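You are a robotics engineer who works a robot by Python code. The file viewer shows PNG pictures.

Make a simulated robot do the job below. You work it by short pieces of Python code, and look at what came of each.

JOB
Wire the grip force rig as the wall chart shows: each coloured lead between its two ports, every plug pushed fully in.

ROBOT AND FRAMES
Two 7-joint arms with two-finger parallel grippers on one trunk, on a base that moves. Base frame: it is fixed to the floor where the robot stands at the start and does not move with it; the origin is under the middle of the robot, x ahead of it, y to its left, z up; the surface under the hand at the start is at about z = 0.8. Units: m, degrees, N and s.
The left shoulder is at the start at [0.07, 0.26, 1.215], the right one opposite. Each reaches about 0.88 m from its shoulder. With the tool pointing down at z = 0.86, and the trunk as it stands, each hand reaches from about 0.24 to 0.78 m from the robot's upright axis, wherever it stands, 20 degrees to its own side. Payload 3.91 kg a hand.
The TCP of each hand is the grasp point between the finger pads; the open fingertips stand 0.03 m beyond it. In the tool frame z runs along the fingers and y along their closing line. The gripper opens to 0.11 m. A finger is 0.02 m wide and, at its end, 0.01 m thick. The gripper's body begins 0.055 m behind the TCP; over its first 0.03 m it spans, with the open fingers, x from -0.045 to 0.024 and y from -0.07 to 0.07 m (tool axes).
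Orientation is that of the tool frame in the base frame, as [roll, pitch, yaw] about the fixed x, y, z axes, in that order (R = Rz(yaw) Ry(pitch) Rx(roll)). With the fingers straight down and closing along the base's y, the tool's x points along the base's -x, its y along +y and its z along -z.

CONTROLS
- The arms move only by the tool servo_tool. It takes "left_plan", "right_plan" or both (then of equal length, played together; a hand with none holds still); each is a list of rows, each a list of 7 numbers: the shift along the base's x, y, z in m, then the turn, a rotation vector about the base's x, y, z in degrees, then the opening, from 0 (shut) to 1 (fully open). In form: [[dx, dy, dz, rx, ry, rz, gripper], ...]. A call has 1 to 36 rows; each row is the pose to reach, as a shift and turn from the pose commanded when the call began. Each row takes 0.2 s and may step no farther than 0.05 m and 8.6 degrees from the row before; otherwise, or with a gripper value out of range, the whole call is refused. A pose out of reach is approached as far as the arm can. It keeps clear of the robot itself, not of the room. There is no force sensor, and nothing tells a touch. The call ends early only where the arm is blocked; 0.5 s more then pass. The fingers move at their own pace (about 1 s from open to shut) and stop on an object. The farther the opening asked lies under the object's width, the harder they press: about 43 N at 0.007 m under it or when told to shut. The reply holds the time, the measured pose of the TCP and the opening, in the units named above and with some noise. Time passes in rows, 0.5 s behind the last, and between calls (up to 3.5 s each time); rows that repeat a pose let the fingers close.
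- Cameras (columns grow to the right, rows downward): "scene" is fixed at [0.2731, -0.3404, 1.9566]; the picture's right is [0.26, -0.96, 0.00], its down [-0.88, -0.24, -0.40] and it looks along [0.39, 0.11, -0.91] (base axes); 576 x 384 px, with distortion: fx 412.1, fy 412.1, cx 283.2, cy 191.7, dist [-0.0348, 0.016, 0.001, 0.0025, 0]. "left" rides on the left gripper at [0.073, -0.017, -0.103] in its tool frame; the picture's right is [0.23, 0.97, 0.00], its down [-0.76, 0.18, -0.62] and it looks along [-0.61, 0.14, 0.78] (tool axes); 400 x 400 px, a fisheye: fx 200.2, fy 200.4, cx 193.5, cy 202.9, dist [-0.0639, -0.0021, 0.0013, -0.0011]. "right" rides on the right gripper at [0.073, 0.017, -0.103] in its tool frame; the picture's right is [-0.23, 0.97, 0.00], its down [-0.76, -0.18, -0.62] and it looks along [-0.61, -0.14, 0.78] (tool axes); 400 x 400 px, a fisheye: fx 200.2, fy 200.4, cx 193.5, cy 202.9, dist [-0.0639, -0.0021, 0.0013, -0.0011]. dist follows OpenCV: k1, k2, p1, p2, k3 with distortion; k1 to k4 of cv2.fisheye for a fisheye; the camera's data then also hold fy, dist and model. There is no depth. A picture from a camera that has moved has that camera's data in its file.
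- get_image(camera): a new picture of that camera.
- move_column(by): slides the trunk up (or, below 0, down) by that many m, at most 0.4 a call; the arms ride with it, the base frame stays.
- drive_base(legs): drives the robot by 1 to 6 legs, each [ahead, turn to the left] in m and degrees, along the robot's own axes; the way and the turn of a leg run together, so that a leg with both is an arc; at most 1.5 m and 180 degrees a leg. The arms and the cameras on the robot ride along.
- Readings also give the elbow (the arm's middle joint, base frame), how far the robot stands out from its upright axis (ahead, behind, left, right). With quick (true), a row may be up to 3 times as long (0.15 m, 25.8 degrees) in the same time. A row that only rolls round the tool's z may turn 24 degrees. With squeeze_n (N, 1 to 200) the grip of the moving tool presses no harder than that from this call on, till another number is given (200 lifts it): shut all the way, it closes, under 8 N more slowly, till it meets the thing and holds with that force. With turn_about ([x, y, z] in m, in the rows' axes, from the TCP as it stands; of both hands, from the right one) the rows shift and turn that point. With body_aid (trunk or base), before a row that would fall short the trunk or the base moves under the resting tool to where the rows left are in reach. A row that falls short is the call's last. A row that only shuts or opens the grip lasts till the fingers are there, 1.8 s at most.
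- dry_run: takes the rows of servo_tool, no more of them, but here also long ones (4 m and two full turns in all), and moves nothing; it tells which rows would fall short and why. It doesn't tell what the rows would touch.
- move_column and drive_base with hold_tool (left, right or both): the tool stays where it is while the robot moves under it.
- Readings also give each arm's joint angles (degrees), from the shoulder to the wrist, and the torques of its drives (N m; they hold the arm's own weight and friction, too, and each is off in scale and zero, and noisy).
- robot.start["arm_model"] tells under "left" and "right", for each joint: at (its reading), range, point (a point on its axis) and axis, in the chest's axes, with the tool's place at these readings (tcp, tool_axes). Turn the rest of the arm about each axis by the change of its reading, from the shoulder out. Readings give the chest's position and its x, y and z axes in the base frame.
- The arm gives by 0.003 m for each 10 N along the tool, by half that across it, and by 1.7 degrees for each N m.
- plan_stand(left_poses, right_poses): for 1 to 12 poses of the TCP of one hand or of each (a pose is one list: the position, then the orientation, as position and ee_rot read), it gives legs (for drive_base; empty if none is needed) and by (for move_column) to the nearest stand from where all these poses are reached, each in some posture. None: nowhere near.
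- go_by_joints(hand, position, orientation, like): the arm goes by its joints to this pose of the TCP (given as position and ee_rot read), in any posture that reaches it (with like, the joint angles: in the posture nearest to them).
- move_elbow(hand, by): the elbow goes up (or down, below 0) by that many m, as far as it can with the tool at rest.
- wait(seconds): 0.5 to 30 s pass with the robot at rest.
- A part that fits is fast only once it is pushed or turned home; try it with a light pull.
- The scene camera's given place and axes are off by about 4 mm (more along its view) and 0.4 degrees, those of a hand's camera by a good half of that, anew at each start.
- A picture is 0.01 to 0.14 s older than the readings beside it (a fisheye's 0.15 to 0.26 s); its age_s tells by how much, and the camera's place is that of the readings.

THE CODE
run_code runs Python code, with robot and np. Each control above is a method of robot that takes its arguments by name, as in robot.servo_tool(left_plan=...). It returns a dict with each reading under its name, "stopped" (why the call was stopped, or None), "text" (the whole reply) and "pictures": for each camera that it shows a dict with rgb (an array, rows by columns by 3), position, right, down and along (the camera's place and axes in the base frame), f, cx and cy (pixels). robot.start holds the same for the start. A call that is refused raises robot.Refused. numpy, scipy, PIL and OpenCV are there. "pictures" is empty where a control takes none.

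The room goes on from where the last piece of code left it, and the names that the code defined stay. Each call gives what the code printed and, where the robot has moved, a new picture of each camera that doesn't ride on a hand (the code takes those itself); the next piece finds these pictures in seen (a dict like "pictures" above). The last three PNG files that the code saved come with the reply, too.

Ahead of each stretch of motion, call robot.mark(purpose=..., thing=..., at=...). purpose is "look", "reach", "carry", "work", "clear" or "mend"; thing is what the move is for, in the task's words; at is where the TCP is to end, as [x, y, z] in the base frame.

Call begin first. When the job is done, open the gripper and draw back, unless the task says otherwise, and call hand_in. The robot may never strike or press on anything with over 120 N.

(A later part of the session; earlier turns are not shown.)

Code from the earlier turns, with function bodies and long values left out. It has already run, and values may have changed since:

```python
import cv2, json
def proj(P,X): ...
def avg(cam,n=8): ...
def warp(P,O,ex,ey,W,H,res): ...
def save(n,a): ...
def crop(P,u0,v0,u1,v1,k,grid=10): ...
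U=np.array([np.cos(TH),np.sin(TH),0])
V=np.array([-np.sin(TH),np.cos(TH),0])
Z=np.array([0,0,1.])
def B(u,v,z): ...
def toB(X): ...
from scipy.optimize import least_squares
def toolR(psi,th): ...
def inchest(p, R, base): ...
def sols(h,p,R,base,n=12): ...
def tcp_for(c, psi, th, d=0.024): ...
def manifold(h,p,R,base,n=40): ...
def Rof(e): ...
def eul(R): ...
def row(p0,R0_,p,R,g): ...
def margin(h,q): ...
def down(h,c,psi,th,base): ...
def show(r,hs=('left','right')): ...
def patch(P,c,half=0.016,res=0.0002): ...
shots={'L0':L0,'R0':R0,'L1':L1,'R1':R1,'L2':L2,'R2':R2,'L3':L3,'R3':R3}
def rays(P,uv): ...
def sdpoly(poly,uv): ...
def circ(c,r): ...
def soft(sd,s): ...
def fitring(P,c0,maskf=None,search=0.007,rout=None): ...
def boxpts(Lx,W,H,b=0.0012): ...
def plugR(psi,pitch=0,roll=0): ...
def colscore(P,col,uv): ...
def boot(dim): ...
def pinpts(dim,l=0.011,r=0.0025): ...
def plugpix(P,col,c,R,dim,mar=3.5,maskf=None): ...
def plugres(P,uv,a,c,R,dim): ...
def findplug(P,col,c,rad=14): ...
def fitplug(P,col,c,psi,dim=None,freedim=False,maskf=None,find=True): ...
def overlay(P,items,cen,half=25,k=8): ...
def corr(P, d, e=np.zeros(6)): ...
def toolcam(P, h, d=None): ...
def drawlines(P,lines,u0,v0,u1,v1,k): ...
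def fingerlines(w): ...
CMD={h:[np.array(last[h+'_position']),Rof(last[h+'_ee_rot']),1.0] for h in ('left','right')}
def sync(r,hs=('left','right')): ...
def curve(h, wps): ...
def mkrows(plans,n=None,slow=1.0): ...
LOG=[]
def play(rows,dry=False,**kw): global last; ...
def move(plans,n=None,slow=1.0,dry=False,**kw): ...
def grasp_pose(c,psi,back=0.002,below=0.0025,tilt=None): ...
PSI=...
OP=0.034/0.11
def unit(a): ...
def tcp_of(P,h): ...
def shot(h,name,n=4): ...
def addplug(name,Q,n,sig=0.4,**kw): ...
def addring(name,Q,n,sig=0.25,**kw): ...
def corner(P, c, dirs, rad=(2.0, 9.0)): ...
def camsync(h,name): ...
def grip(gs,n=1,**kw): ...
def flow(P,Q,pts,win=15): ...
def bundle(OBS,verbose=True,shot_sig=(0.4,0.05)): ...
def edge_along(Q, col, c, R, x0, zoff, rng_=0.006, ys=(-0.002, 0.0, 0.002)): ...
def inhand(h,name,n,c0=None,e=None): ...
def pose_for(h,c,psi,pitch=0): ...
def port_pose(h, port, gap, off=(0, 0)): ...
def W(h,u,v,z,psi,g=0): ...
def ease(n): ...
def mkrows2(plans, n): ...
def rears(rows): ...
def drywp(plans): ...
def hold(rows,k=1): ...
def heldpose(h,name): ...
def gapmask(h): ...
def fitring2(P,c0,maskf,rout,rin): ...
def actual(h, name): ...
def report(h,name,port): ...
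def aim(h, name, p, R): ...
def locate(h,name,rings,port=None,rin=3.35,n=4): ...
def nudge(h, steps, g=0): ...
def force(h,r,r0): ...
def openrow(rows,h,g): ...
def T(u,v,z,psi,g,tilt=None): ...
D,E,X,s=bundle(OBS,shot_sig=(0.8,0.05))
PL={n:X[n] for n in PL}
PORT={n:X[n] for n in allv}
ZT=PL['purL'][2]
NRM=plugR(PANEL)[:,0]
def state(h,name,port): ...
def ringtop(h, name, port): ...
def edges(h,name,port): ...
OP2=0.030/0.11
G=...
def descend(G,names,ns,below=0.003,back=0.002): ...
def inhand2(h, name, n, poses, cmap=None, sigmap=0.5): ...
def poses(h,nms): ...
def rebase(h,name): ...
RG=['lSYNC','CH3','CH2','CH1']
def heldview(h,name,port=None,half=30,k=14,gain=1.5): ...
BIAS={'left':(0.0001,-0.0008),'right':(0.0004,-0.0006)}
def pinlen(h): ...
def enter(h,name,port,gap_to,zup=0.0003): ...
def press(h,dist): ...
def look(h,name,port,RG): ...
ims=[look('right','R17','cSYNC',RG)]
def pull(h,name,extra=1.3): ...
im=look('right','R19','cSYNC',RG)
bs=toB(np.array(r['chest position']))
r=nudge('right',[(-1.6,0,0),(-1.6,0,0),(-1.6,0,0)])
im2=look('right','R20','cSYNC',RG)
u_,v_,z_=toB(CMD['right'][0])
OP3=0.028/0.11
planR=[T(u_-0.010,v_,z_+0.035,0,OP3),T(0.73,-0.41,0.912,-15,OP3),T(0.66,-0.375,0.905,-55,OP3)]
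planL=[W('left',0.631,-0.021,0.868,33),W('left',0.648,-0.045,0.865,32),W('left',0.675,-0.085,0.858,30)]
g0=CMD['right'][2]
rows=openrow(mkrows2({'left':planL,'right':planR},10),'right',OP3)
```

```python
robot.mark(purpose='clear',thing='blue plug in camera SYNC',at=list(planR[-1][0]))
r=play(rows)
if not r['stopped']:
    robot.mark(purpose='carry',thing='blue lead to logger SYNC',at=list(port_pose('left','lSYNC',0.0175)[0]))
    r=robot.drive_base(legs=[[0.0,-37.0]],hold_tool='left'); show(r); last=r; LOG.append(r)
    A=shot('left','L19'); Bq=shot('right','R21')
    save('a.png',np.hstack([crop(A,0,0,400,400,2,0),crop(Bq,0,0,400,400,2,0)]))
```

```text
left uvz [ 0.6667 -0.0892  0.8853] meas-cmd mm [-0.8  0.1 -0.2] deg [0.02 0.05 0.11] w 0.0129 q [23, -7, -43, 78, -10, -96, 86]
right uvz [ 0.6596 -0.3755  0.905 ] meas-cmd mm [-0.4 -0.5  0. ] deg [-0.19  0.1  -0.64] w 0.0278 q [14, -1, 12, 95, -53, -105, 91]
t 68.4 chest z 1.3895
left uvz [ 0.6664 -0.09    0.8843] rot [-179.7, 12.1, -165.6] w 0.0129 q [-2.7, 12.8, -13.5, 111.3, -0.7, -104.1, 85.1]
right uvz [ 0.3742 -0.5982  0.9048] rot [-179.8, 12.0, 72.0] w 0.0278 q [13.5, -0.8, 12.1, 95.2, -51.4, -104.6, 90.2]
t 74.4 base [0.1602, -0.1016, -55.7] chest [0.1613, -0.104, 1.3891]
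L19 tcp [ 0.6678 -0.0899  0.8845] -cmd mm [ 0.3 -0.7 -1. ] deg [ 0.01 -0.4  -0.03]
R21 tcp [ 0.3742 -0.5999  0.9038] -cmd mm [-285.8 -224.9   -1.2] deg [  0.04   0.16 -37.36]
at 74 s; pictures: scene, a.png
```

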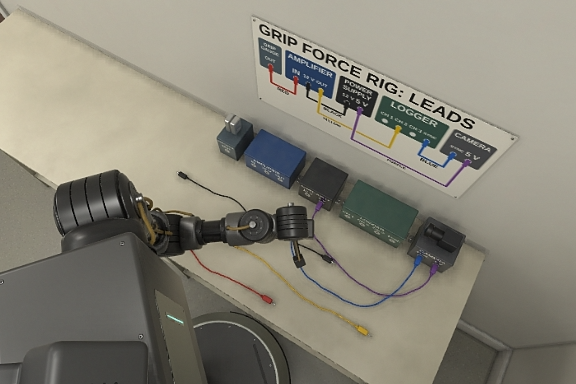

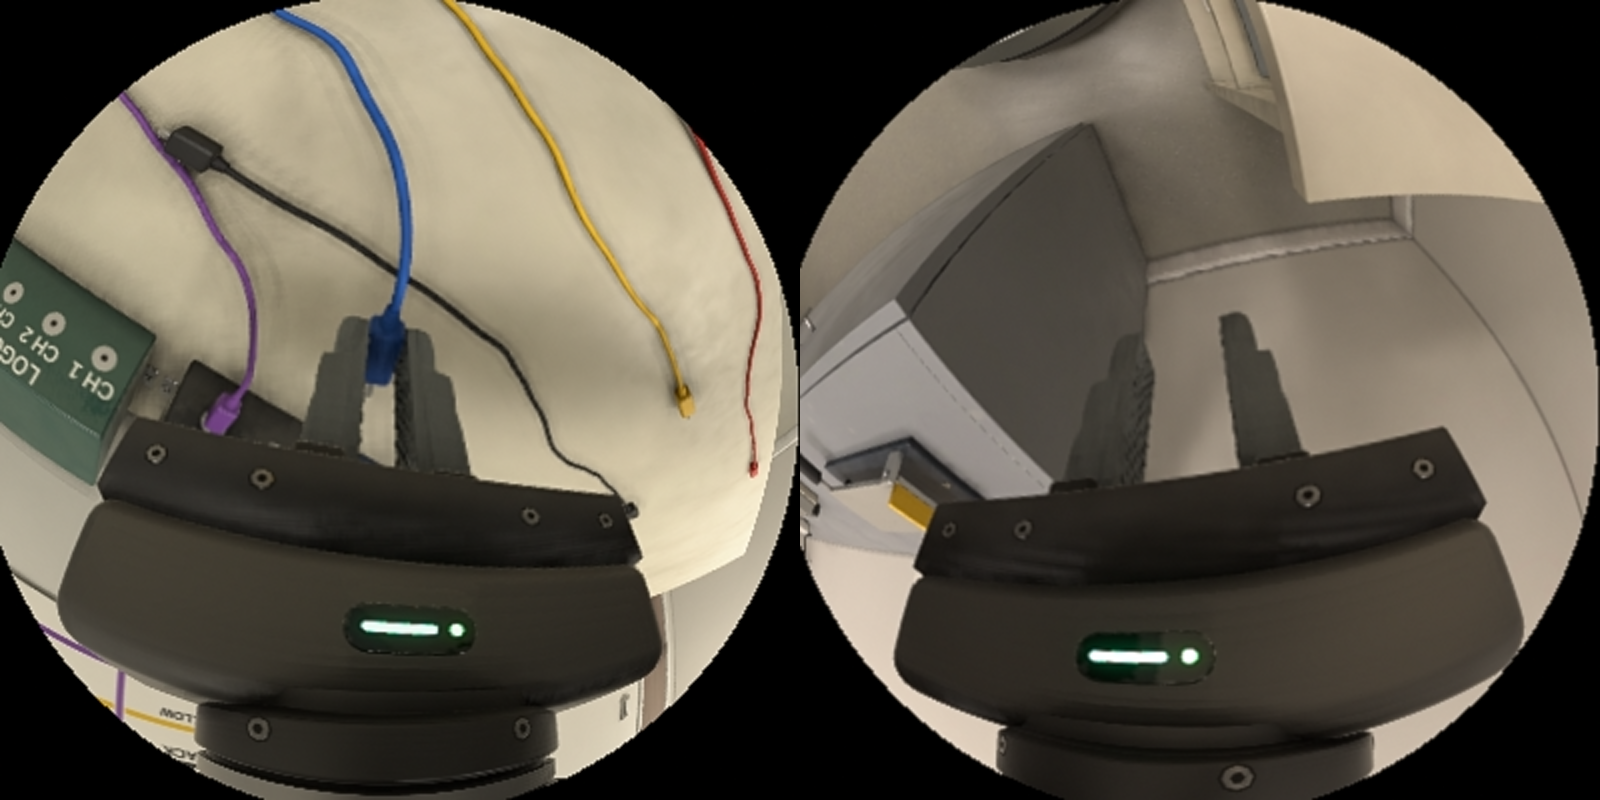

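```python
def resync(h,name):
    p,R=tcp_of(shots[name],h); CMD[h][0]=(p+np.array(last[h+'_position']))/2; CMD[h][1]=R
resync('left','L19'); resync('right','R21')
pl_=port_pose('left','lSYNC',0.0175,off=(BIAS['left'][0],BIAS['left'][1]+0.0005))
rows=hold(mkrows2({'left':[W('left',0.712,-0.18,0.858,27),W('left',0.745,-0.295,0.848,10),W('left',0.760,-0.335,0.841,1),pl_+(0,)]},13),2)
d=play(rows,dry=True); d2=drywp({'left':[W('left',0.745,-0.295,0.848,10),port_pose('left','lSYNC',-0.012)+(0,)]})
if 'every row' in d['text'] and 'every row' in d2['text']:
    r=play(rows); r0=r
    RG=['CH3','CH2','CH1']
    locate('left','L20',RG,port='lSYNC',rin=2.4); report('left','L20','lSYNC')
    save('b.png',heldview('left','L20','lSYNC')); save('a.png',crop(shots['L20'],0,0,400,400,2,0))
```

```text
dry 15 rows: every row is in reach
dry 2 rows: every row is in reach
left uvz [ 0.7644 -0.337   0.8678] meas-cmd mm [-0.4  0.7  0.6] deg [0.04 0.04 0.07] w 0.0129 q [34, -1, -22, 56, -11, -83, 70]
right uvz [ 0.3741 -0.5982  0.9048] meas-cmd mm [-0.1  0.8  0.5] deg [-0.08  0.05  0.02] w 0.0278 q [14, -1, 12, 95, -51, -105, 90]
t 77.5 chest z 1.3891
L20 tcp [ 0.7651 -0.3355  0.8681] -cmd mm [0.2 2.2 0.9] deg [-0.   -0.08  0.05]
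skip CH3 0.6792275 12.810844035079857
partial ring d mm [-0.    0.65  1.5 ] [8.91 2.41] 166 6.7
shot err [-0.44 -0.51 -0.63] [ 0.    0.01 -0.02] res px [ 0.08 -0.01 -0.08  0.07 -0.06 -0.2 ]
L20 lSYNC gap mm 17.7 tip off v,z mm [1.8  0.01] yaw,pitch [-0.13  0.06]
at 78 s; pictures: scene, b.png, a.png
```

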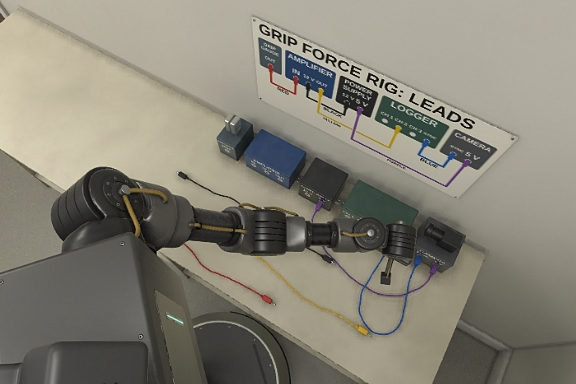

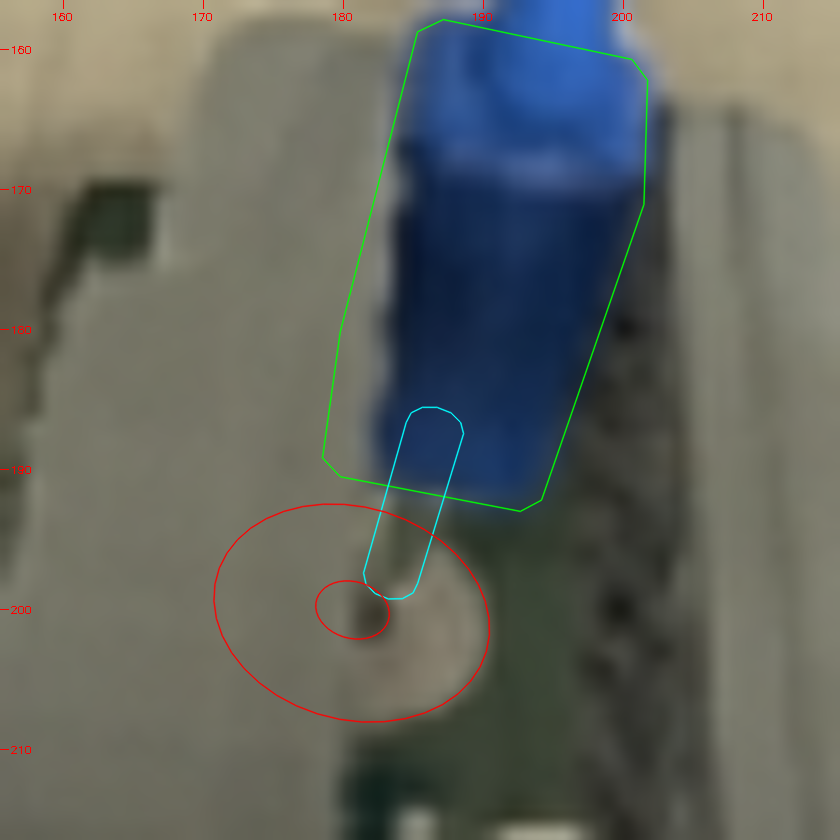

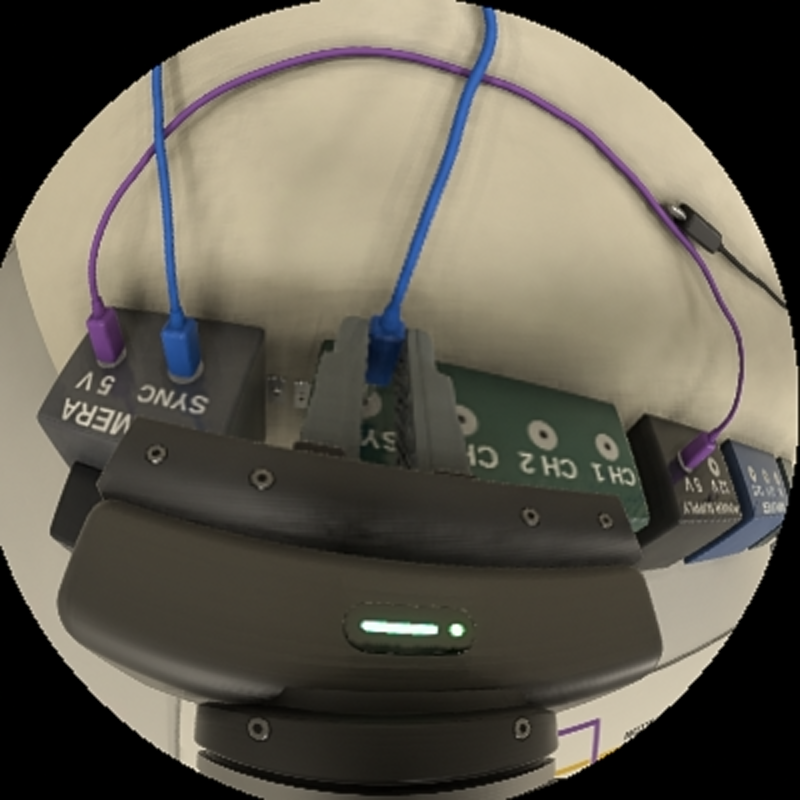

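```python
def enter(h,name,port,gap_to,zup=0.0003):
    g0=state(h,name,port)[0]*1e-3; rows=[]
    for k,s_ in enumerate((0.05,0.2,0.5,0.8,1,1)):
        p,R=aim(h,name,*port_pose(h,port,g0+(gap_to-g0)*s_,off=(BIAS[h][0],BIAS[h][1]+zup)))
        rows.append(row(CMD[h][0],CMD[h][1],p,R,0))
    return play({h:np.array(rows)})
RG=['CH2','CH1']
robot.mark(purpose='work',thing='blue plug into logger SYNC',at=list(port_pose('left','lSYNC',0)[0]))
r=enter('left','L20','lSYNC',0.008,zup=0.00055)
ims=[look('left','L21','lSYNC',RG)]
if state('left','L21','lSYNC')[0]<11.8 and force('left',r,r0)[0]<8:
    r=press('left',19); ims.append(look('left','L22','lSYNC',RG)); edges('left','L22','lSYNC')
save('b.png',np.hstack(ims)*1.8)
```

```text
left uvz [ 0.7729 -0.3385  0.8683] meas-cmd mm [-1.6  0.9  1.3] deg [ 0.14 -0.02  0.12] w 0.0129 q [36, -1, -22, 53, -10, -81, 70]
right uvz [ 0.3738 -0.5981  0.9048] meas-cmd mm [-0.4  1.   0.5] deg [-0.08 -0.04  0.04] w 0.0278 q [14, -1, 12, 95, -51, -105, 90]
t 79.1 chest z 1.3892
L21 tcp [ 0.7746 -0.3382  0.8678] -cmd mm [0.  1.2 0.8] deg [ 0.14 -0.02  0.23]
shot err [-0.8   0.6  -0.34] [0.   0.02 0.02] res px [ 0.06 -0.05 -0.01  0.02]
L21 lSYNC gap mm 8.6 tip off v,z mm [ 0.42 -0.12] yaw,pitch [ 0.05 -0.05]
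force [ 2.  -1.3 -0.2]
left uvz [ 0.7825 -0.3382  0.867 ] meas-cmd mm [-11.1   1.3   0. ] deg [ 0.53  0.87 -0.  ] w 0.0129 q [38, -2, -20, 49, -11, -80, 68]
right uvz [ 0.3709 -0.5982  0.9057] meas-cmd mm [-3.3  0.8  1.4] deg [ 0.01 -0.24 -0.02] w 0.0278 q [14, -1, 12, 95, -51, -105, 90]
t 80.7 chest z 1.3886
L22 tcp [ 0.7828 -0.3384  0.8685] -cmd mm [-10.8   1.1   1.5] deg [0.72 0.71 0.04]
shot err [-0.26  0.2  -0.67] [-0.01  0.01  0.  ] res px [ 0.13  0.02 -0.14 -0.07]
L22 lSYNC gap mm 0.2 tip off v,z mm [-0.04 -0.19] yaw,pitch [-0.14 -0.78]
force [24.4 -2.5 -1.5]
L22 plug edge 4.9 ring edge 9.0 mm [23. 23. 24. 24. 24. 22. 23. 29. 36. 39. 40. 26. 14. 15. 16. 17. 16. 15.]
at 81 s; pictures: scene, b.png
```

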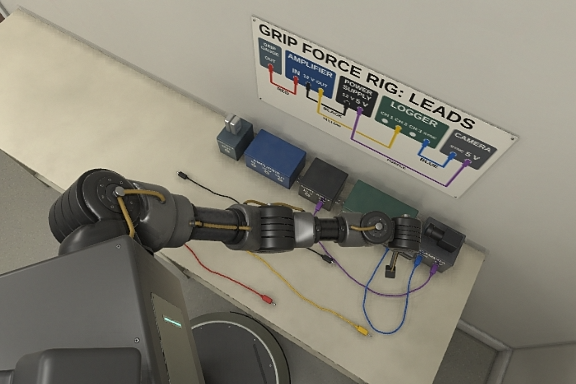

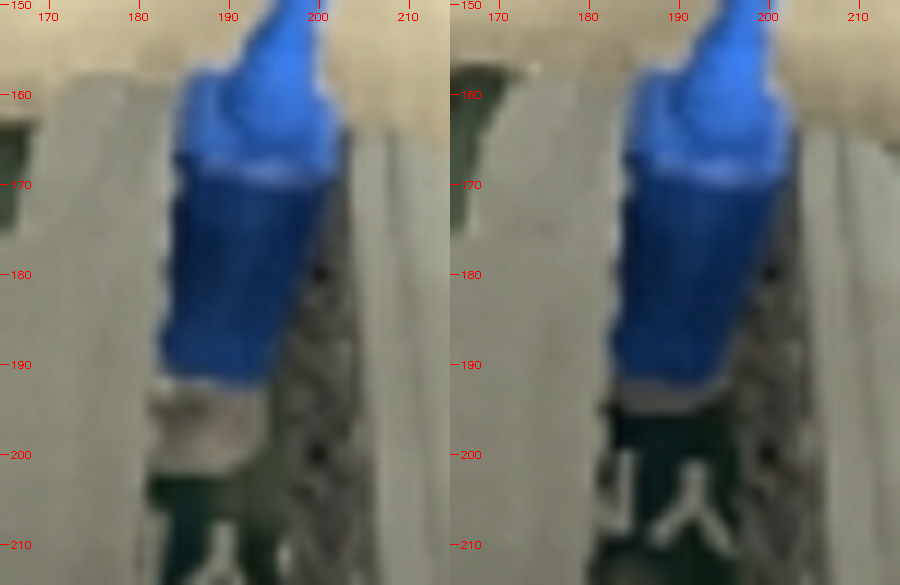

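```python
robot.mark(purpose='work',thing='light pull on the blue plug',at=list(port_pose('left','lSYNC',0)[0]))
r=pull('left','L22',2.5); im=look('left','L23','lSYNC',RG); edges('left','L23','lSYNC')
save('b.png',np.hstack([ims[-1],im])*1.8)
```

```text
left uvz [ 0.7819 -0.338   0.8665] meas-cmd mm [ 1.9  1.4 -0.5] deg [ 0.14 -0.32  0.22] w 0.0129 q [37, -1, -22, 52, -10, -80, 69]
right uvz [ 0.3727 -0.5987  0.9048] meas-cmd mm [-1.5  0.3  0.5] deg [0.12 0.05 0.02] w 0.0278 q [13, -1, 12, 95, -51, -105, 90]
t 82.2 chest z 1.3897
L23 tcp [ 0.7826 -0.3373  0.8675] -cmd mm [2.6 2.1 0.5] deg [ 0.1 -0.3  0.2]
shot err [-0.39 -0.   -0.36] [-0.    0.01  0.01] res px [-0.   -0.02  0.01 -0.01]
L23 lSYNC gap mm 0.0 tip off v,z mm [ 0.63 -0.21] yaw,pitch [0.01 0.23]
force [-3.  -0.3  0.2]
L23 plug edge 4.6 ring edge 8.9 mm [24. 24. 25. 26. 26. 25. 26. 33. 36. 38. 39. 25. 13. 15. 16. 15. 15. 15.]
at 82 s; pictures: scene, b.png
```

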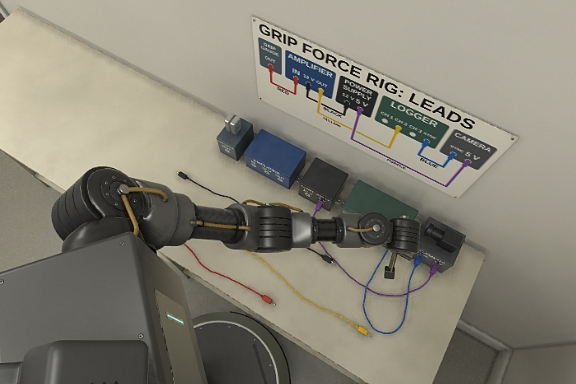

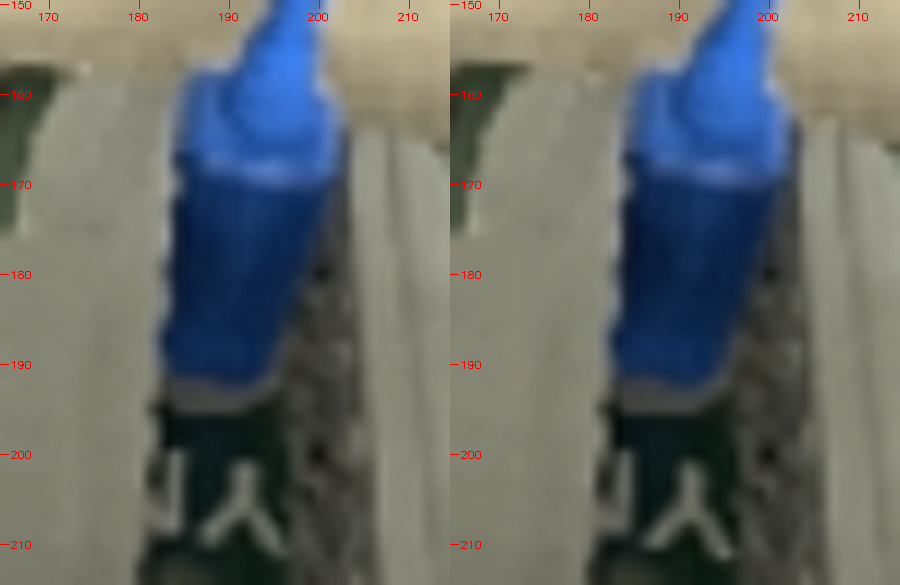

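```python
u_,v_,z_=toB(CMD['left'][0])
planL=[T(u_-0.008,v_,z_+0.035,0,OP2),T(0.735,-0.30,0.91,12,OP2),T(0.69,-0.21,0.905,40,OP2)]
g0=CMD['left'][2]; CMD['left'][2]=OP2
rows=openrow(mkrows2({'left':planL},9),'left',OP2); CMD['left'][2]=g0
d=play(rows,dry=True)
if 'every row' in d['text']:
    robot.mark(purpose='clear',thing='blue plug in logger SYNC',at=list(planL[-1][0]))
    r=play(rows)
    if not r['stopped']:
        robot.mark(purpose='reach',thing='black lead plugs',at=list(grasp_pose(PL['blkL'],90)[0]))
        r=robot.drive_base(legs=[[0.0,44.0]]); show(r); last=r; LOG.append(r)
        A=shot('left','L24'); Bq=shot('right','R22'); resync('left','L24'); resync('right','R22')
        save('a.png',np.hstack([crop(A,0,0,400,400,2,0),crop(Bq,0,0,400,400,2,0)]))
```

```text
dry 10 rows: every row is in reach
left uvz [ 0.6895 -0.2084  0.9056] meas-cmd mm [-0.5  1.6  0.6] deg [-0.07 -0.06  0.18] w 0.0298 q [16, 7, -24, 95, 3, -109, 99]
right uvz [ 0.3725 -0.5987  0.9049] meas-cmd mm [-1.7  0.3  0.6] deg [ 0.12 -0.05 -0.06] w 0.0278 q [14, -1, 12, 95, -51, -105, 90]
t 84.8 chest z 1.3898
left uvz [0.652  0.1848 0.9066] rot [-179.8, 12.1, -111.5] w 0.0298 q [15.7, 7.0, -24.4, 94.8, 2.7, -108.9, 99.2]
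right uvz [ 0.6962 -0.315   0.9027] rot [-179.7, 11.9, 116.0] w 0.0278 q [13.4, -0.8, 12.1, 95.4, -51.3, -104.7, 90.1]
t 87.4 base [0.1604, -0.1052, -11.6] chest [0.1594, -0.1049, 1.3905]
L24 tcp [0.6525 0.1855 0.9071] -cmd mm [-37.5 395.5   2.1] deg [-4.000e-02 -4.000e-02  4.411e+01]
R22 tcp [ 0.6946 -0.3152  0.9035] -cmd mm [320.4 283.8  -0.9] deg [-1.000e-02 -4.000e-02  4.415e+01]
at 87 s; pictures: scene, a.png
```

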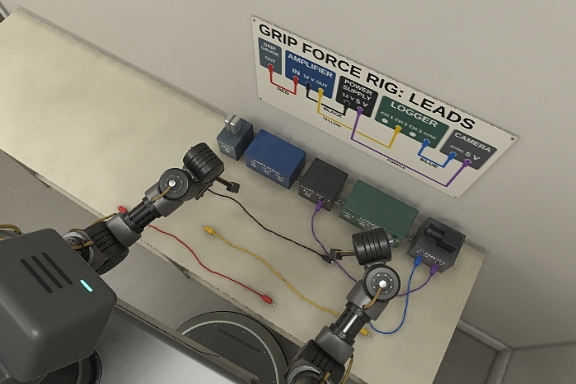

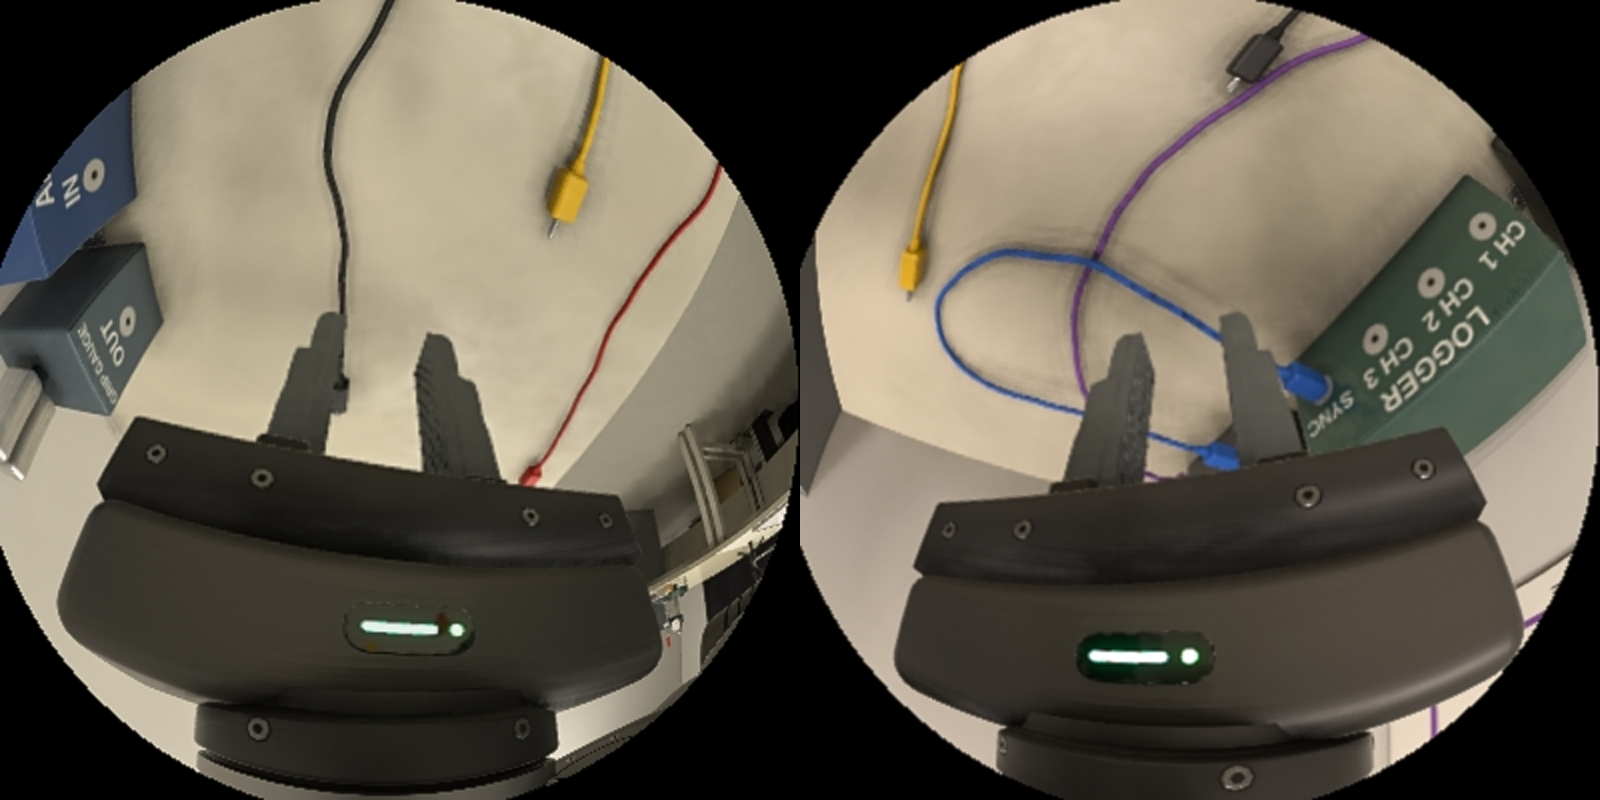

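```python
def topB(P,z,u0,u1,v0,v1,res=0.0003,grid=0.02):
    W_=int((v1-v0)/res);H_=int((u1-u0)/res)
    im=warp(P,B(u1,v1,z),-V,-U,W_,H_,res).copy()
    for x in np.arange(np.ceil(u0/grid)*grid,u1,grid):
        i=int(round((u1-x)/res)); cv2.putText(im,'%.2f'%x,(2,i+4),0,0.4,(255,0,0),1)
        for y in np.arange(np.ceil(v0/grid)*grid,v1,grid): cv2.drawMarker(im,(int(round((v1-y)/res)),i),(255,0,0),cv2.MARKER_CROSS,5,1)
    for y in np.arange(np.ceil(v0/grid)*grid,v1,grid): cv2.putText(im,'%.2f'%y,(int(round((v1-y)/res))-18,12),0,0.4,(255,0,0),1)
    return im
Q=corr(shots['L19'],D['L']); S3=corr(avg('scene',4),D['S'])
save('a.png',np.hstack([topB(Q,0.803,0.62,0.80,-0.28,-0.08),topB(S3,0.803,0.62,0.80,-0.28,-0.08)]))
save('b.png',topB(Bq,0.804,0.50,0.82,-0.48,-0.14,0.0004))
```

```text
at 87 s; pictures: a.png, b.png
```

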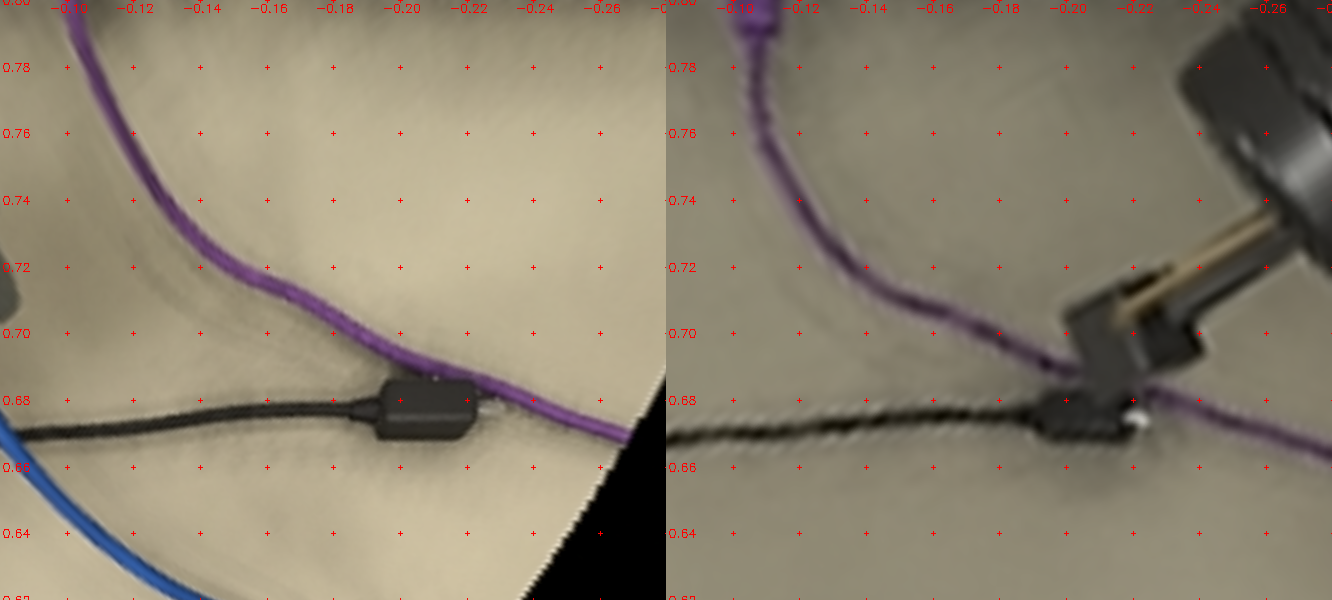

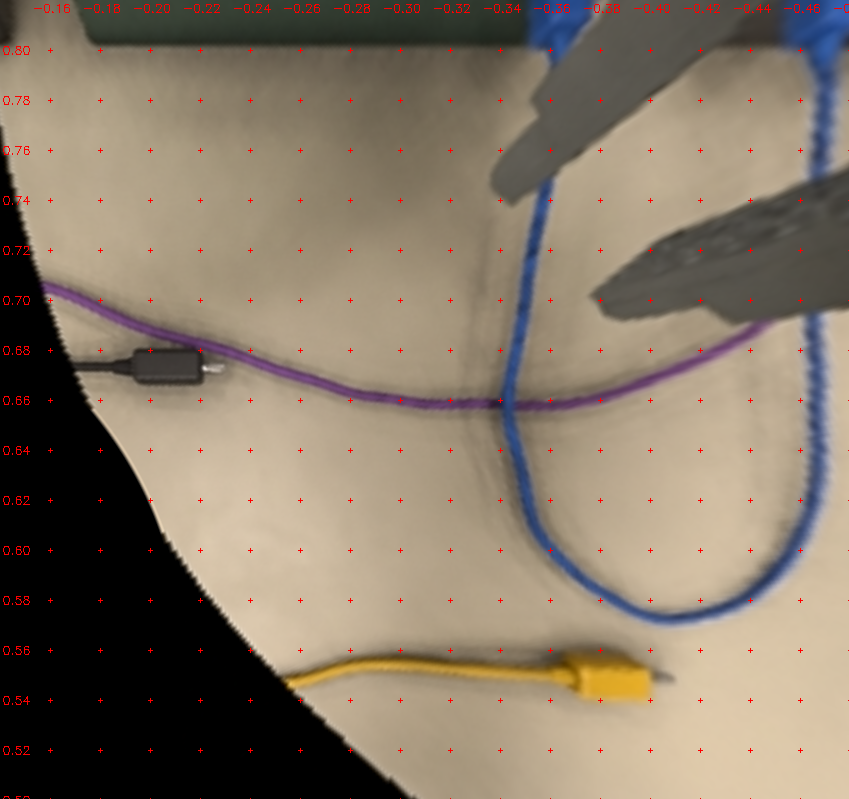

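```python
gl=grasp_pose(PL['blkL'],PSI['blkL'],below=0.003); gr=grasp_pose(B(0.672,-0.13,ZT),-90,below=0.003)
rows=hold(mkrows2({'left':[T(0.67,0.27,0.895,88,OP),(gl[0]+Z*0.035,gl[1],OP)],'right':[T(0.678,-0.18,0.897,-78,OP2),(gr[0]+Z*0.04,gr[1],OP2)]},9),2)
d=play(rows,dry=True)
def plugfit(Q,n,c0,psi0,find=False):
    c,psi,dim,e=fitplug(Q,n[:3],c0,psi0,freedim=True,find=find); print(n,toB(c).round(4),toB(c0).round(4),round(psi,1),(np.array(dim)*1e3).round(1),round(e,2)); G[n]=(c,psi)
    pw=n[:3] in('pur','blk'); Qg=dict(Q); Qg['rgb']=Q['rgb']*(1.5 if n[:3]=='blk' else 1)
    return overlay(Qg,[(c+boxpts(*dim)@plugR(psi).T,(0,255,0)),(c+pinpts(dim,*((0.010,0.00275) if pw else (0.014,0.00175)))@plugR(psi).T,(0,255,255))],proj(Q,c),35,10)
if 'every row' in d['text']:
    robot.mark(purpose='reach',thing='black lead plugs',at=list(gl[0]))
    r=play(rows)
    A=shot('left','L25'); Bq=shot('right','R23')
    save('a.png',np.hstack([crop(A,0,0,400,400,2,0),crop(Bq,0,0,400,400,2,0)]))
    save('b.png',plugfit(A,'blkL',PL['blkL'],90))
```

```text
dry 11 rows: every row is in reach
left uvz [0.6763 0.2976 0.8674] meas-cmd mm [ 0.2  1.2 -0.9] deg [-0.2  -0.29 -0.16] w 0.0334 q [17, 10, -11, 83, 4, -99, 90]
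right uvz [ 0.6727 -0.1213  0.8751] meas-cmd mm [0.7 0.5 1.8] deg [ 0.1  -0.2   0.14] w 0.0301 q [20, -5, -24, 79, -26, -106, 144]
t 89.9 chest z 1.3904
L25 tcp [0.6764 0.2973 0.8683] -cmd mm [0.3 0.8 0. ] deg [-0.18 -0.2  -0.17]
R23 tcp [ 0.6709 -0.1211  0.8741] -cmd mm [-1.1  0.6  0.8] deg [ 0.07 -0.03  0.15]
blkL [0.675  0.306  0.8069] [0.6761 0.3047 0.8069] 91.0 [27.1 13.7 13.7] 0.2
at 90 s; pictures: scene, a.png, b.png
```

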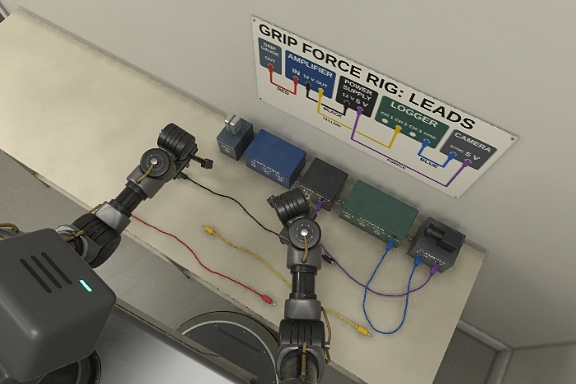

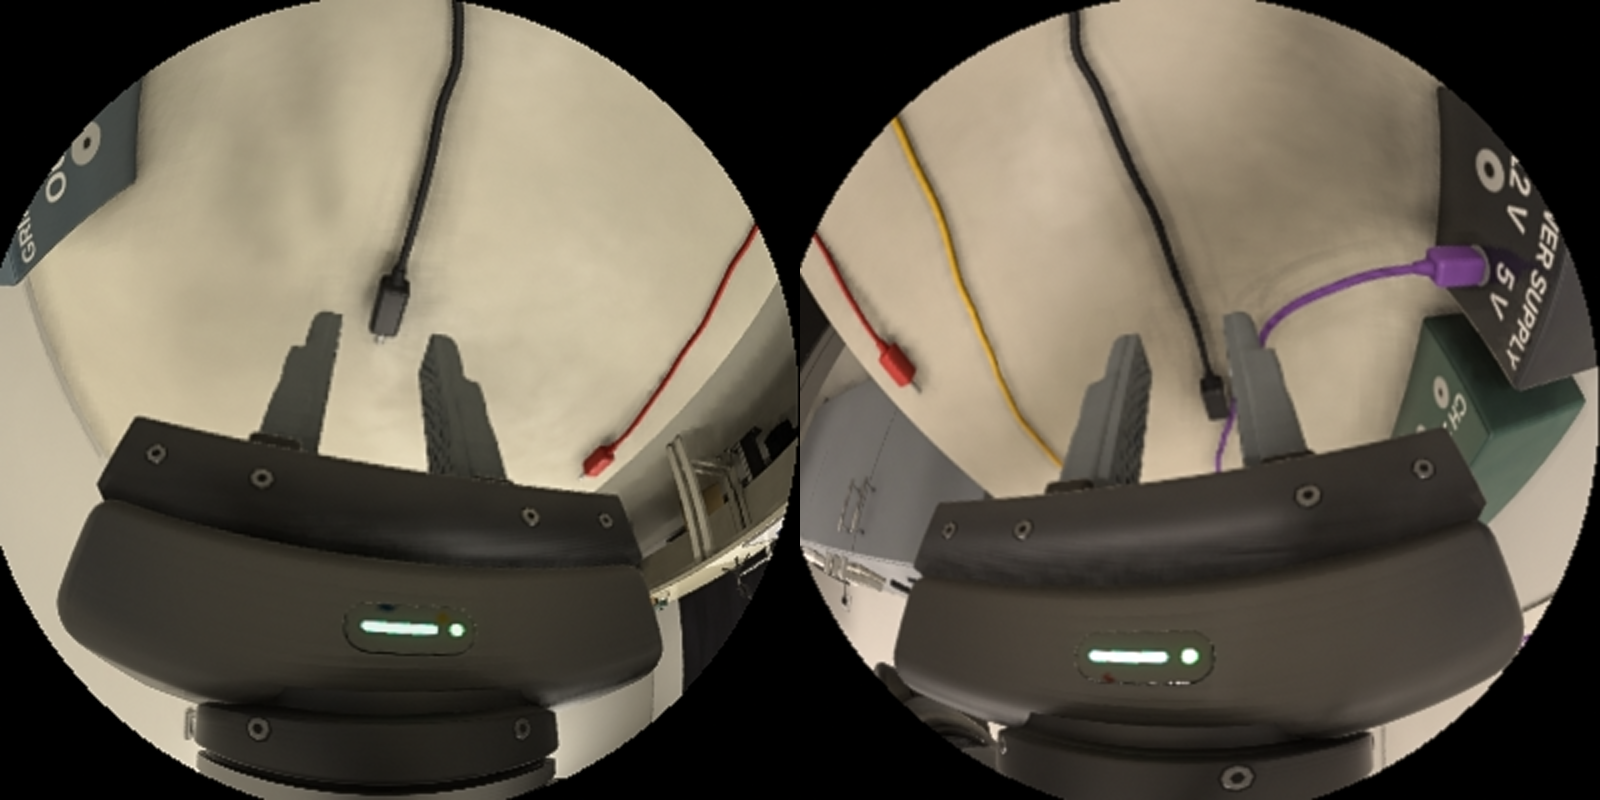

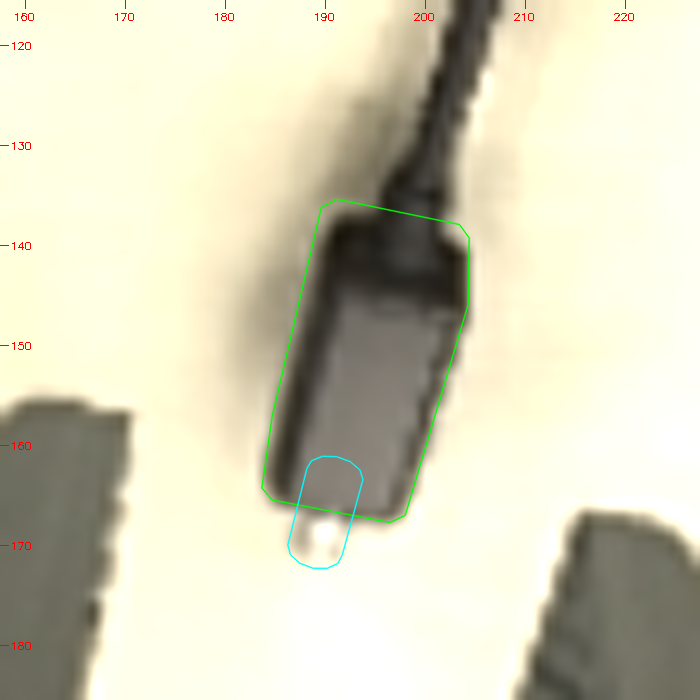

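```python
G['blkL']=(B(0.6747,0.3064,ZT),90.2)
r=play(descend(G,('L25',None),('blkL',None)))
A=shot('left','L26')
if not r['stopped']: r=grip({'left':0})
A2=shot('left','L27')
ih=inhand2('left','L27','blkL',poses('left',('L26','L27')))
save('c.png',np.hstack([crop(A,160,140,230,210,10),ih]))
if r['left_grip_width']>0.011 and r['left_grip_width']<0.0145:
    rebase('left','L27')
    robot.mark(purpose='work',thing='draw the black lead clear of the purple lead',at=list(W('left',0.672,0.39,0.82,90)[0]))
    r=play(hold(mkrows2({'left':[W('left',0.675,0.315,0.817,90),W('left',0.672,0.390,0.82,90)]},7),1))
    Bq=shot('right','R24')
    save('a.png',np.hstack([crop(Bq,0,0,400,400,2,0),topB(Bq,0.806,0.60,0.80,-0.22,-0.02,0.00025)[:800]]))
```

```text
left uvz [0.6755 0.2978 0.8309] meas-cmd mm [ 1.1  0.5 -2.8] deg [ 0.12 -0.2  -0.07] w 0.0334 q [17, 10, -12, 77, 5, -93, 90]
right uvz [ 0.6728 -0.1213  0.875 ] meas-cmd mm [0.8 0.5 1.7] deg [ 0.1  -0.2   0.14] w 0.0301 q [20, -5, -24, 79, -26, -106, 144]
t 91.2 chest z 1.3895
L26 tcp [0.6752 0.2979 0.8321] -cmd mm [ 0.8  0.6 -1.6] deg [ 0.09 -0.14 -0.12]
left uvz [0.6757 0.2979 0.8308] meas-cmd mm [ 1.3  0.5 -2.9] deg [ 0.22 -0.2  -0.07] w 0.0129 q [17, 10, -12, 77, 5, -93, 90]
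right uvz [ 0.6728 -0.1213  0.8751] meas-cmd mm [0.8 0.5 1.8] deg [ 0.1  -0.2   0.14] w 0.0301 q [20, -5, -24, 79, -26, -106, 144]
t 92.0 chest z 1.3895
L27 tcp [0.6754 0.298  0.832 ] -cmd mm [ 1.   0.6 -1.7] deg [ 0.08 -0.13 -0.12]
left blkL in tool mm [-2.3  0.  25.1] edge shift 1.3 -> f,z 0.8 0.5 tcp [0.6754 0.2979 0.8314]
left uvz [0.6712 0.3827 0.8445] meas-cmd mm [-0.9  0.3  0.4] deg [ 0.14 -0.07  0.28] w 0.0129 q [17, 12, -1, 76, 2, -92, 82]
right uvz [ 0.6727 -0.1213  0.8751] meas-cmd mm [0.7 0.5 1.8] deg [ 0.1  -0.2   0.14] w 0.0301 q [20, -5, -24, 79, -26, -106, 144]
t 93.7 chest z 1.3895
R24 tcp [ 0.671  -0.1211  0.8741] -cmd mm [-1.   0.6  0.9] deg [ 0.06 -0.03  0.16]
at 94 s; pictures: scene, c.png, a.png
```

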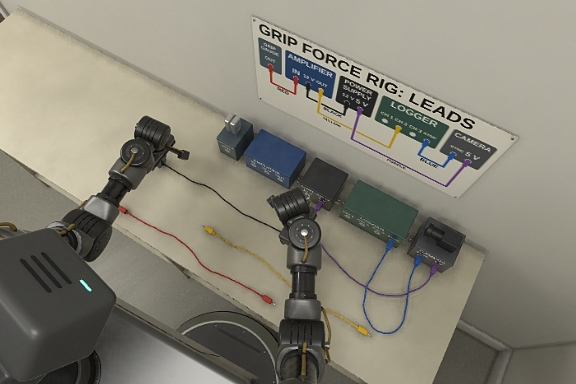

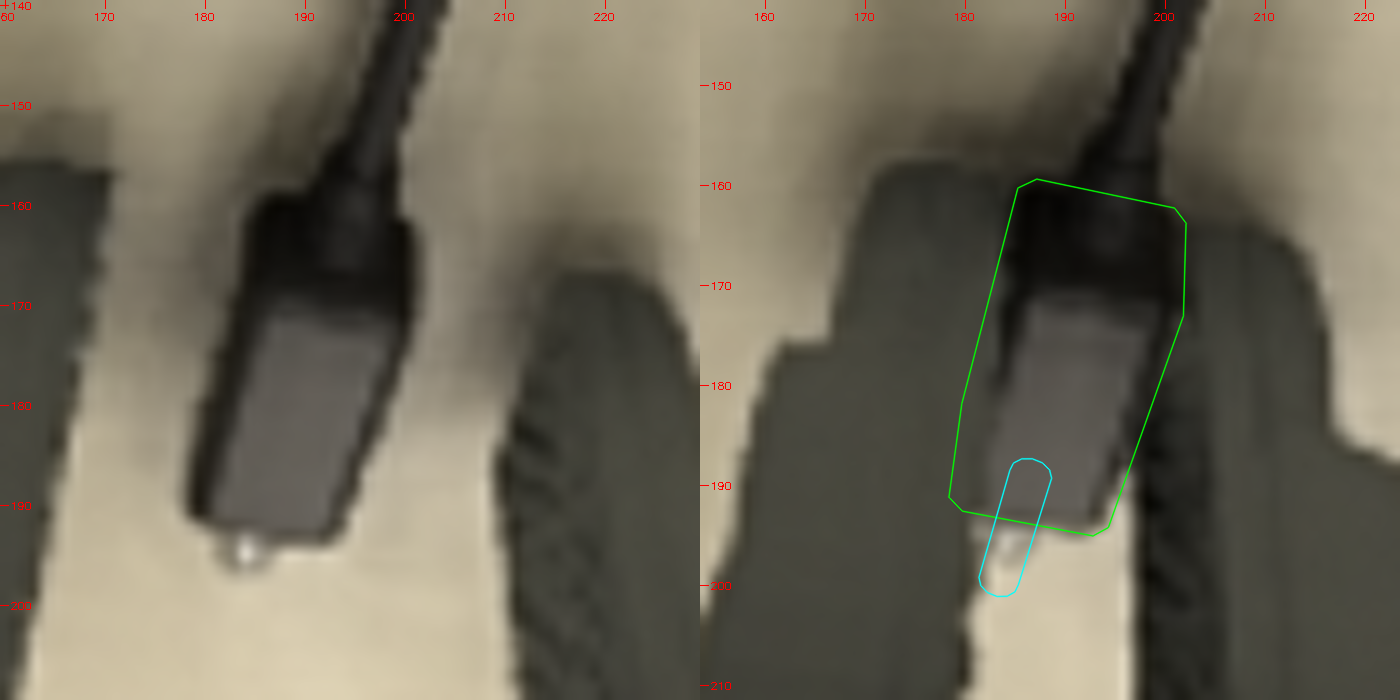

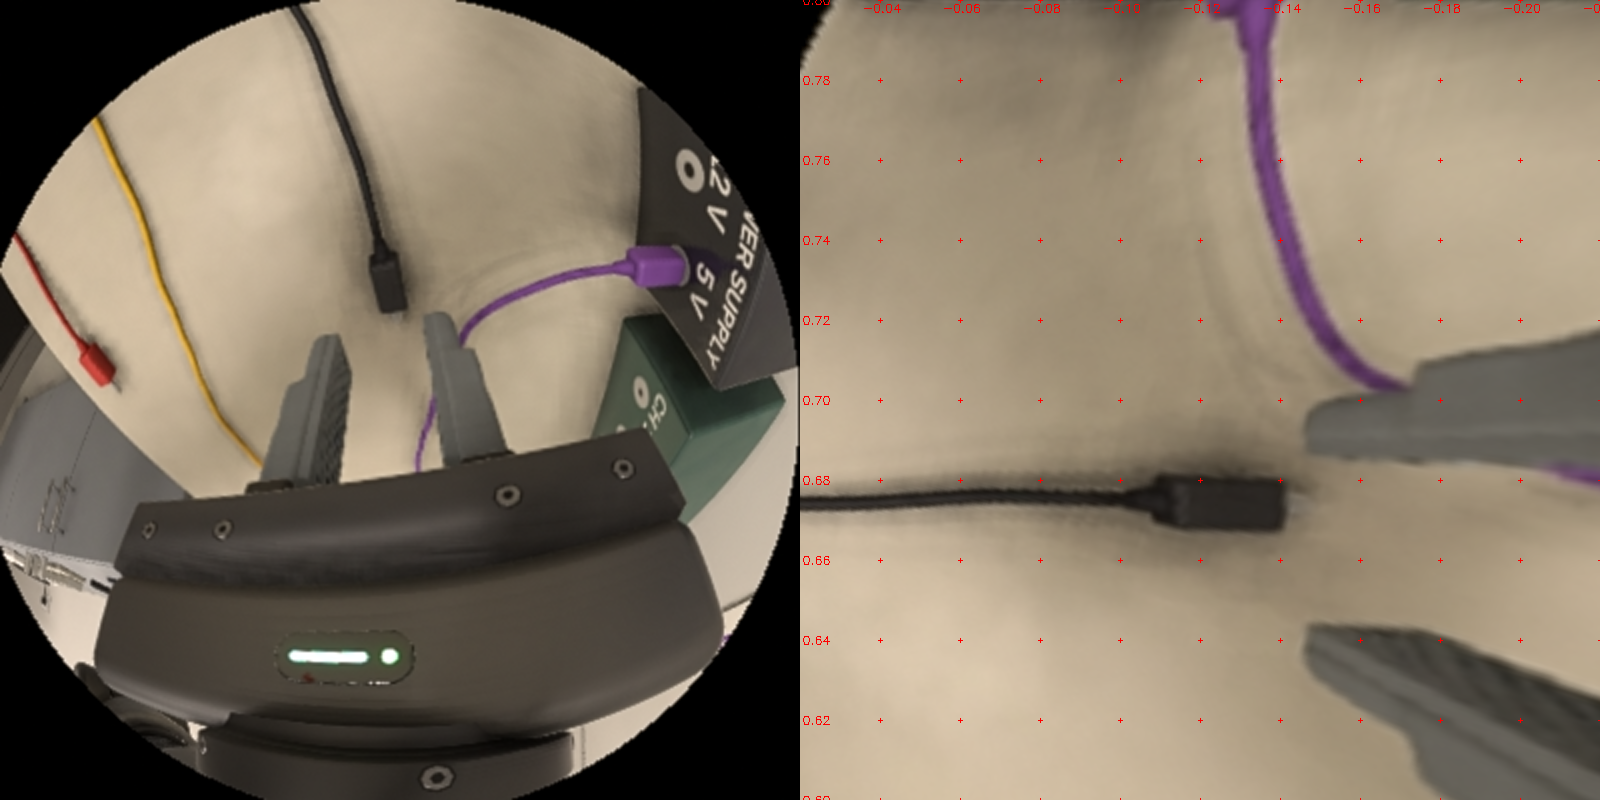

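```python
def locate2(h,name,rings=(),plugs_=(),prior=0.7,p_mean=None):
    Q=corr(shots[name],D[name[0]]); obs=[]
    for k in rings:
        try: uv,x,e,sc=fitring(Q,PORT[k],search=0.004)
        except Exception as ex: print('fail',k); continue
        if sc>0.8 and e<9: obs.append((PORT[k],uv,0.2))
        else: print('skip',k,round(sc,2),round(e,1))
    for k in plugs_:
        try: c,psi,dim,e=fitplug(Q,k[:3],PL[k],PSI[k],freedim=True,find=False)
        except Exception as ex: print('fail',k); continue
        if e<0.13: obs.append((PL[k],proj(Q,c),0.5))
        else: print('skip',k,e)
    x0=np.zeros(6)
    if p_mean is not None: x0[:3]=(p_mean-tcp_of(shots[name],h)[0])*1e3
    sc_=np.r_[[1e-3]*3,[np.pi/180]*3]
    def res(x):
        Q=corr(shots[name],D[name[0]],x*sc_)
        return np.r_[np.concatenate([(proj(Q,X_)-uv)/sg for X_,uv,sg in obs]),(x-x0)/np.r_[[prior]*3,[.07]*3]]
    s_=least_squares(res,x0,loss='soft_l1',f_scale=2); E[name]=s_.x*sc_
    sd=np.sqrt(np.diag(np.linalg.inv(s_.jac.T@s_.jac)))
    print(name,'shot err',toB(s_.x[:3]).round(2),'sd',sd[:3].round(2),'tcp',toB(actual(h,name)[0]).round(4),'res',s_.fun[:-6].round(1))
    return corr(shots[name],D[name[0]],E[name])
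save('c.png',np.hstack([crop(shots['L27'],0,0,400,400,2,0)]))
locate2('left','L25',['gOUT'],['redL']); locate2('left','L27',['gOUT'],['redL'])
Q=locate2('right','R24',['p12','CH1'],['redR'])
save('b.png',plugfit(Q,'blkR',B(0.675,-0.124,ZT),-90))
```

```text
skip gOUT 0.77 27.1
L25 shot err [-0.08 -0.3  -0.27] sd [0.6  0.66 0.61] tcp [0.6763 0.297  0.868 ] res [ 0.3 -0.6]
skip gOUT 0.05 0.3
skip redL 0.21795539270074452
Traceback (most recent call last):
  File "code63", line 25, in <module>
    locate2('left','L25',['gOUT'],['redL']); locate2('left','L27',['gOUT'],['redL'])
                                             ~~~~~~~^^^^^^^^^^^^^^^^^^^^^^^^^^^^^^^^
  File "code63", line 20, in locate2
    s_=least_squares(res,x0,loss='soft_l1',f_scale=2); E[name]=s_.x*sc_
  File "code63", line 19, in res
    return np.r_[np.concatenate([(proj(Q,X_)-uv)/sg for X_,uv,sg in obs]),(x-x0)/np.r_[[prior]*3,[.07]*3]]
                 ~~~~~~~~~~~~~~^^^^^^^^^^^^^^^^^^^^^^^^^^^^^^^^^^^^^^^^^^
ValueError: need at least one array to concatenate
at 94 s; pictures: c.png
```

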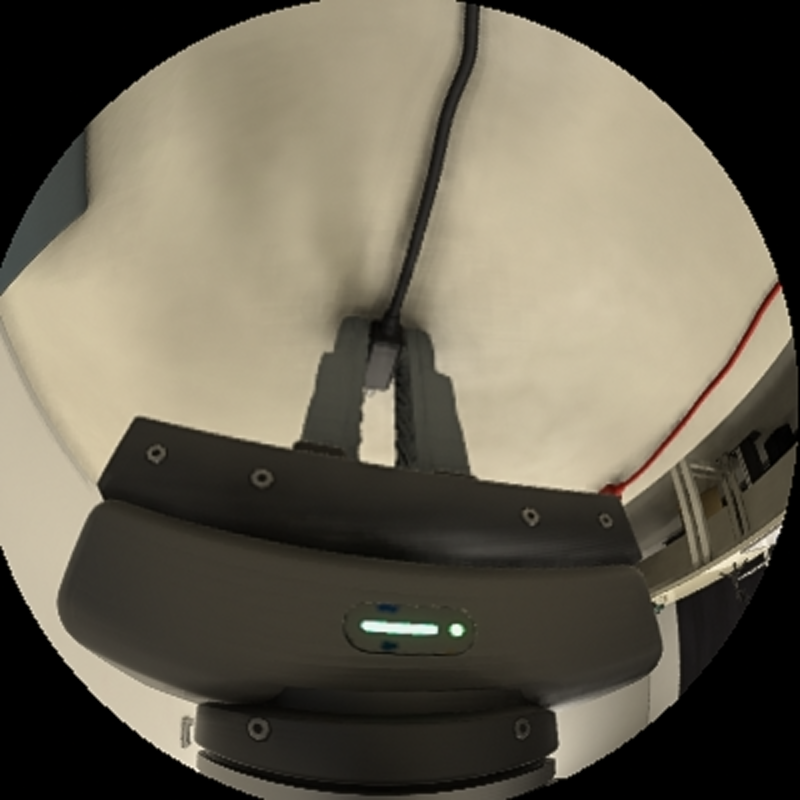

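```python
inhand2('left','L27','blkL',[B(0.6753,0.2978,0.8321)],cmap=B(0.675,0.3056,ZT))
Q=locate2('right','R24',['p12','CH1'],['redR'])
im=plugfit(Q,'blkR',B(0.675,-0.124,ZT),-90); save('b.png',im)
```

```text
left blkL in tool mm [-2.9  0.  26. ] edge shift 1.0 -> f,z 0.6 0.4 tcp [0.6753 0.2978 0.8321]
R24 shot err [ 1.17 -0.71  0.55] sd [0.34 0.28 0.31] tcp [ 0.6722 -0.1219  0.8747] res [ 0.3  0.4  0.  -0.2  0.2 -0.1]
blkR [ 0.6762 -0.1244  0.8069] [ 0.675  -0.124   0.8069] -91.6 [26.2 13.6 13.6] 0.14
at 94 s; pictures: b.png
```

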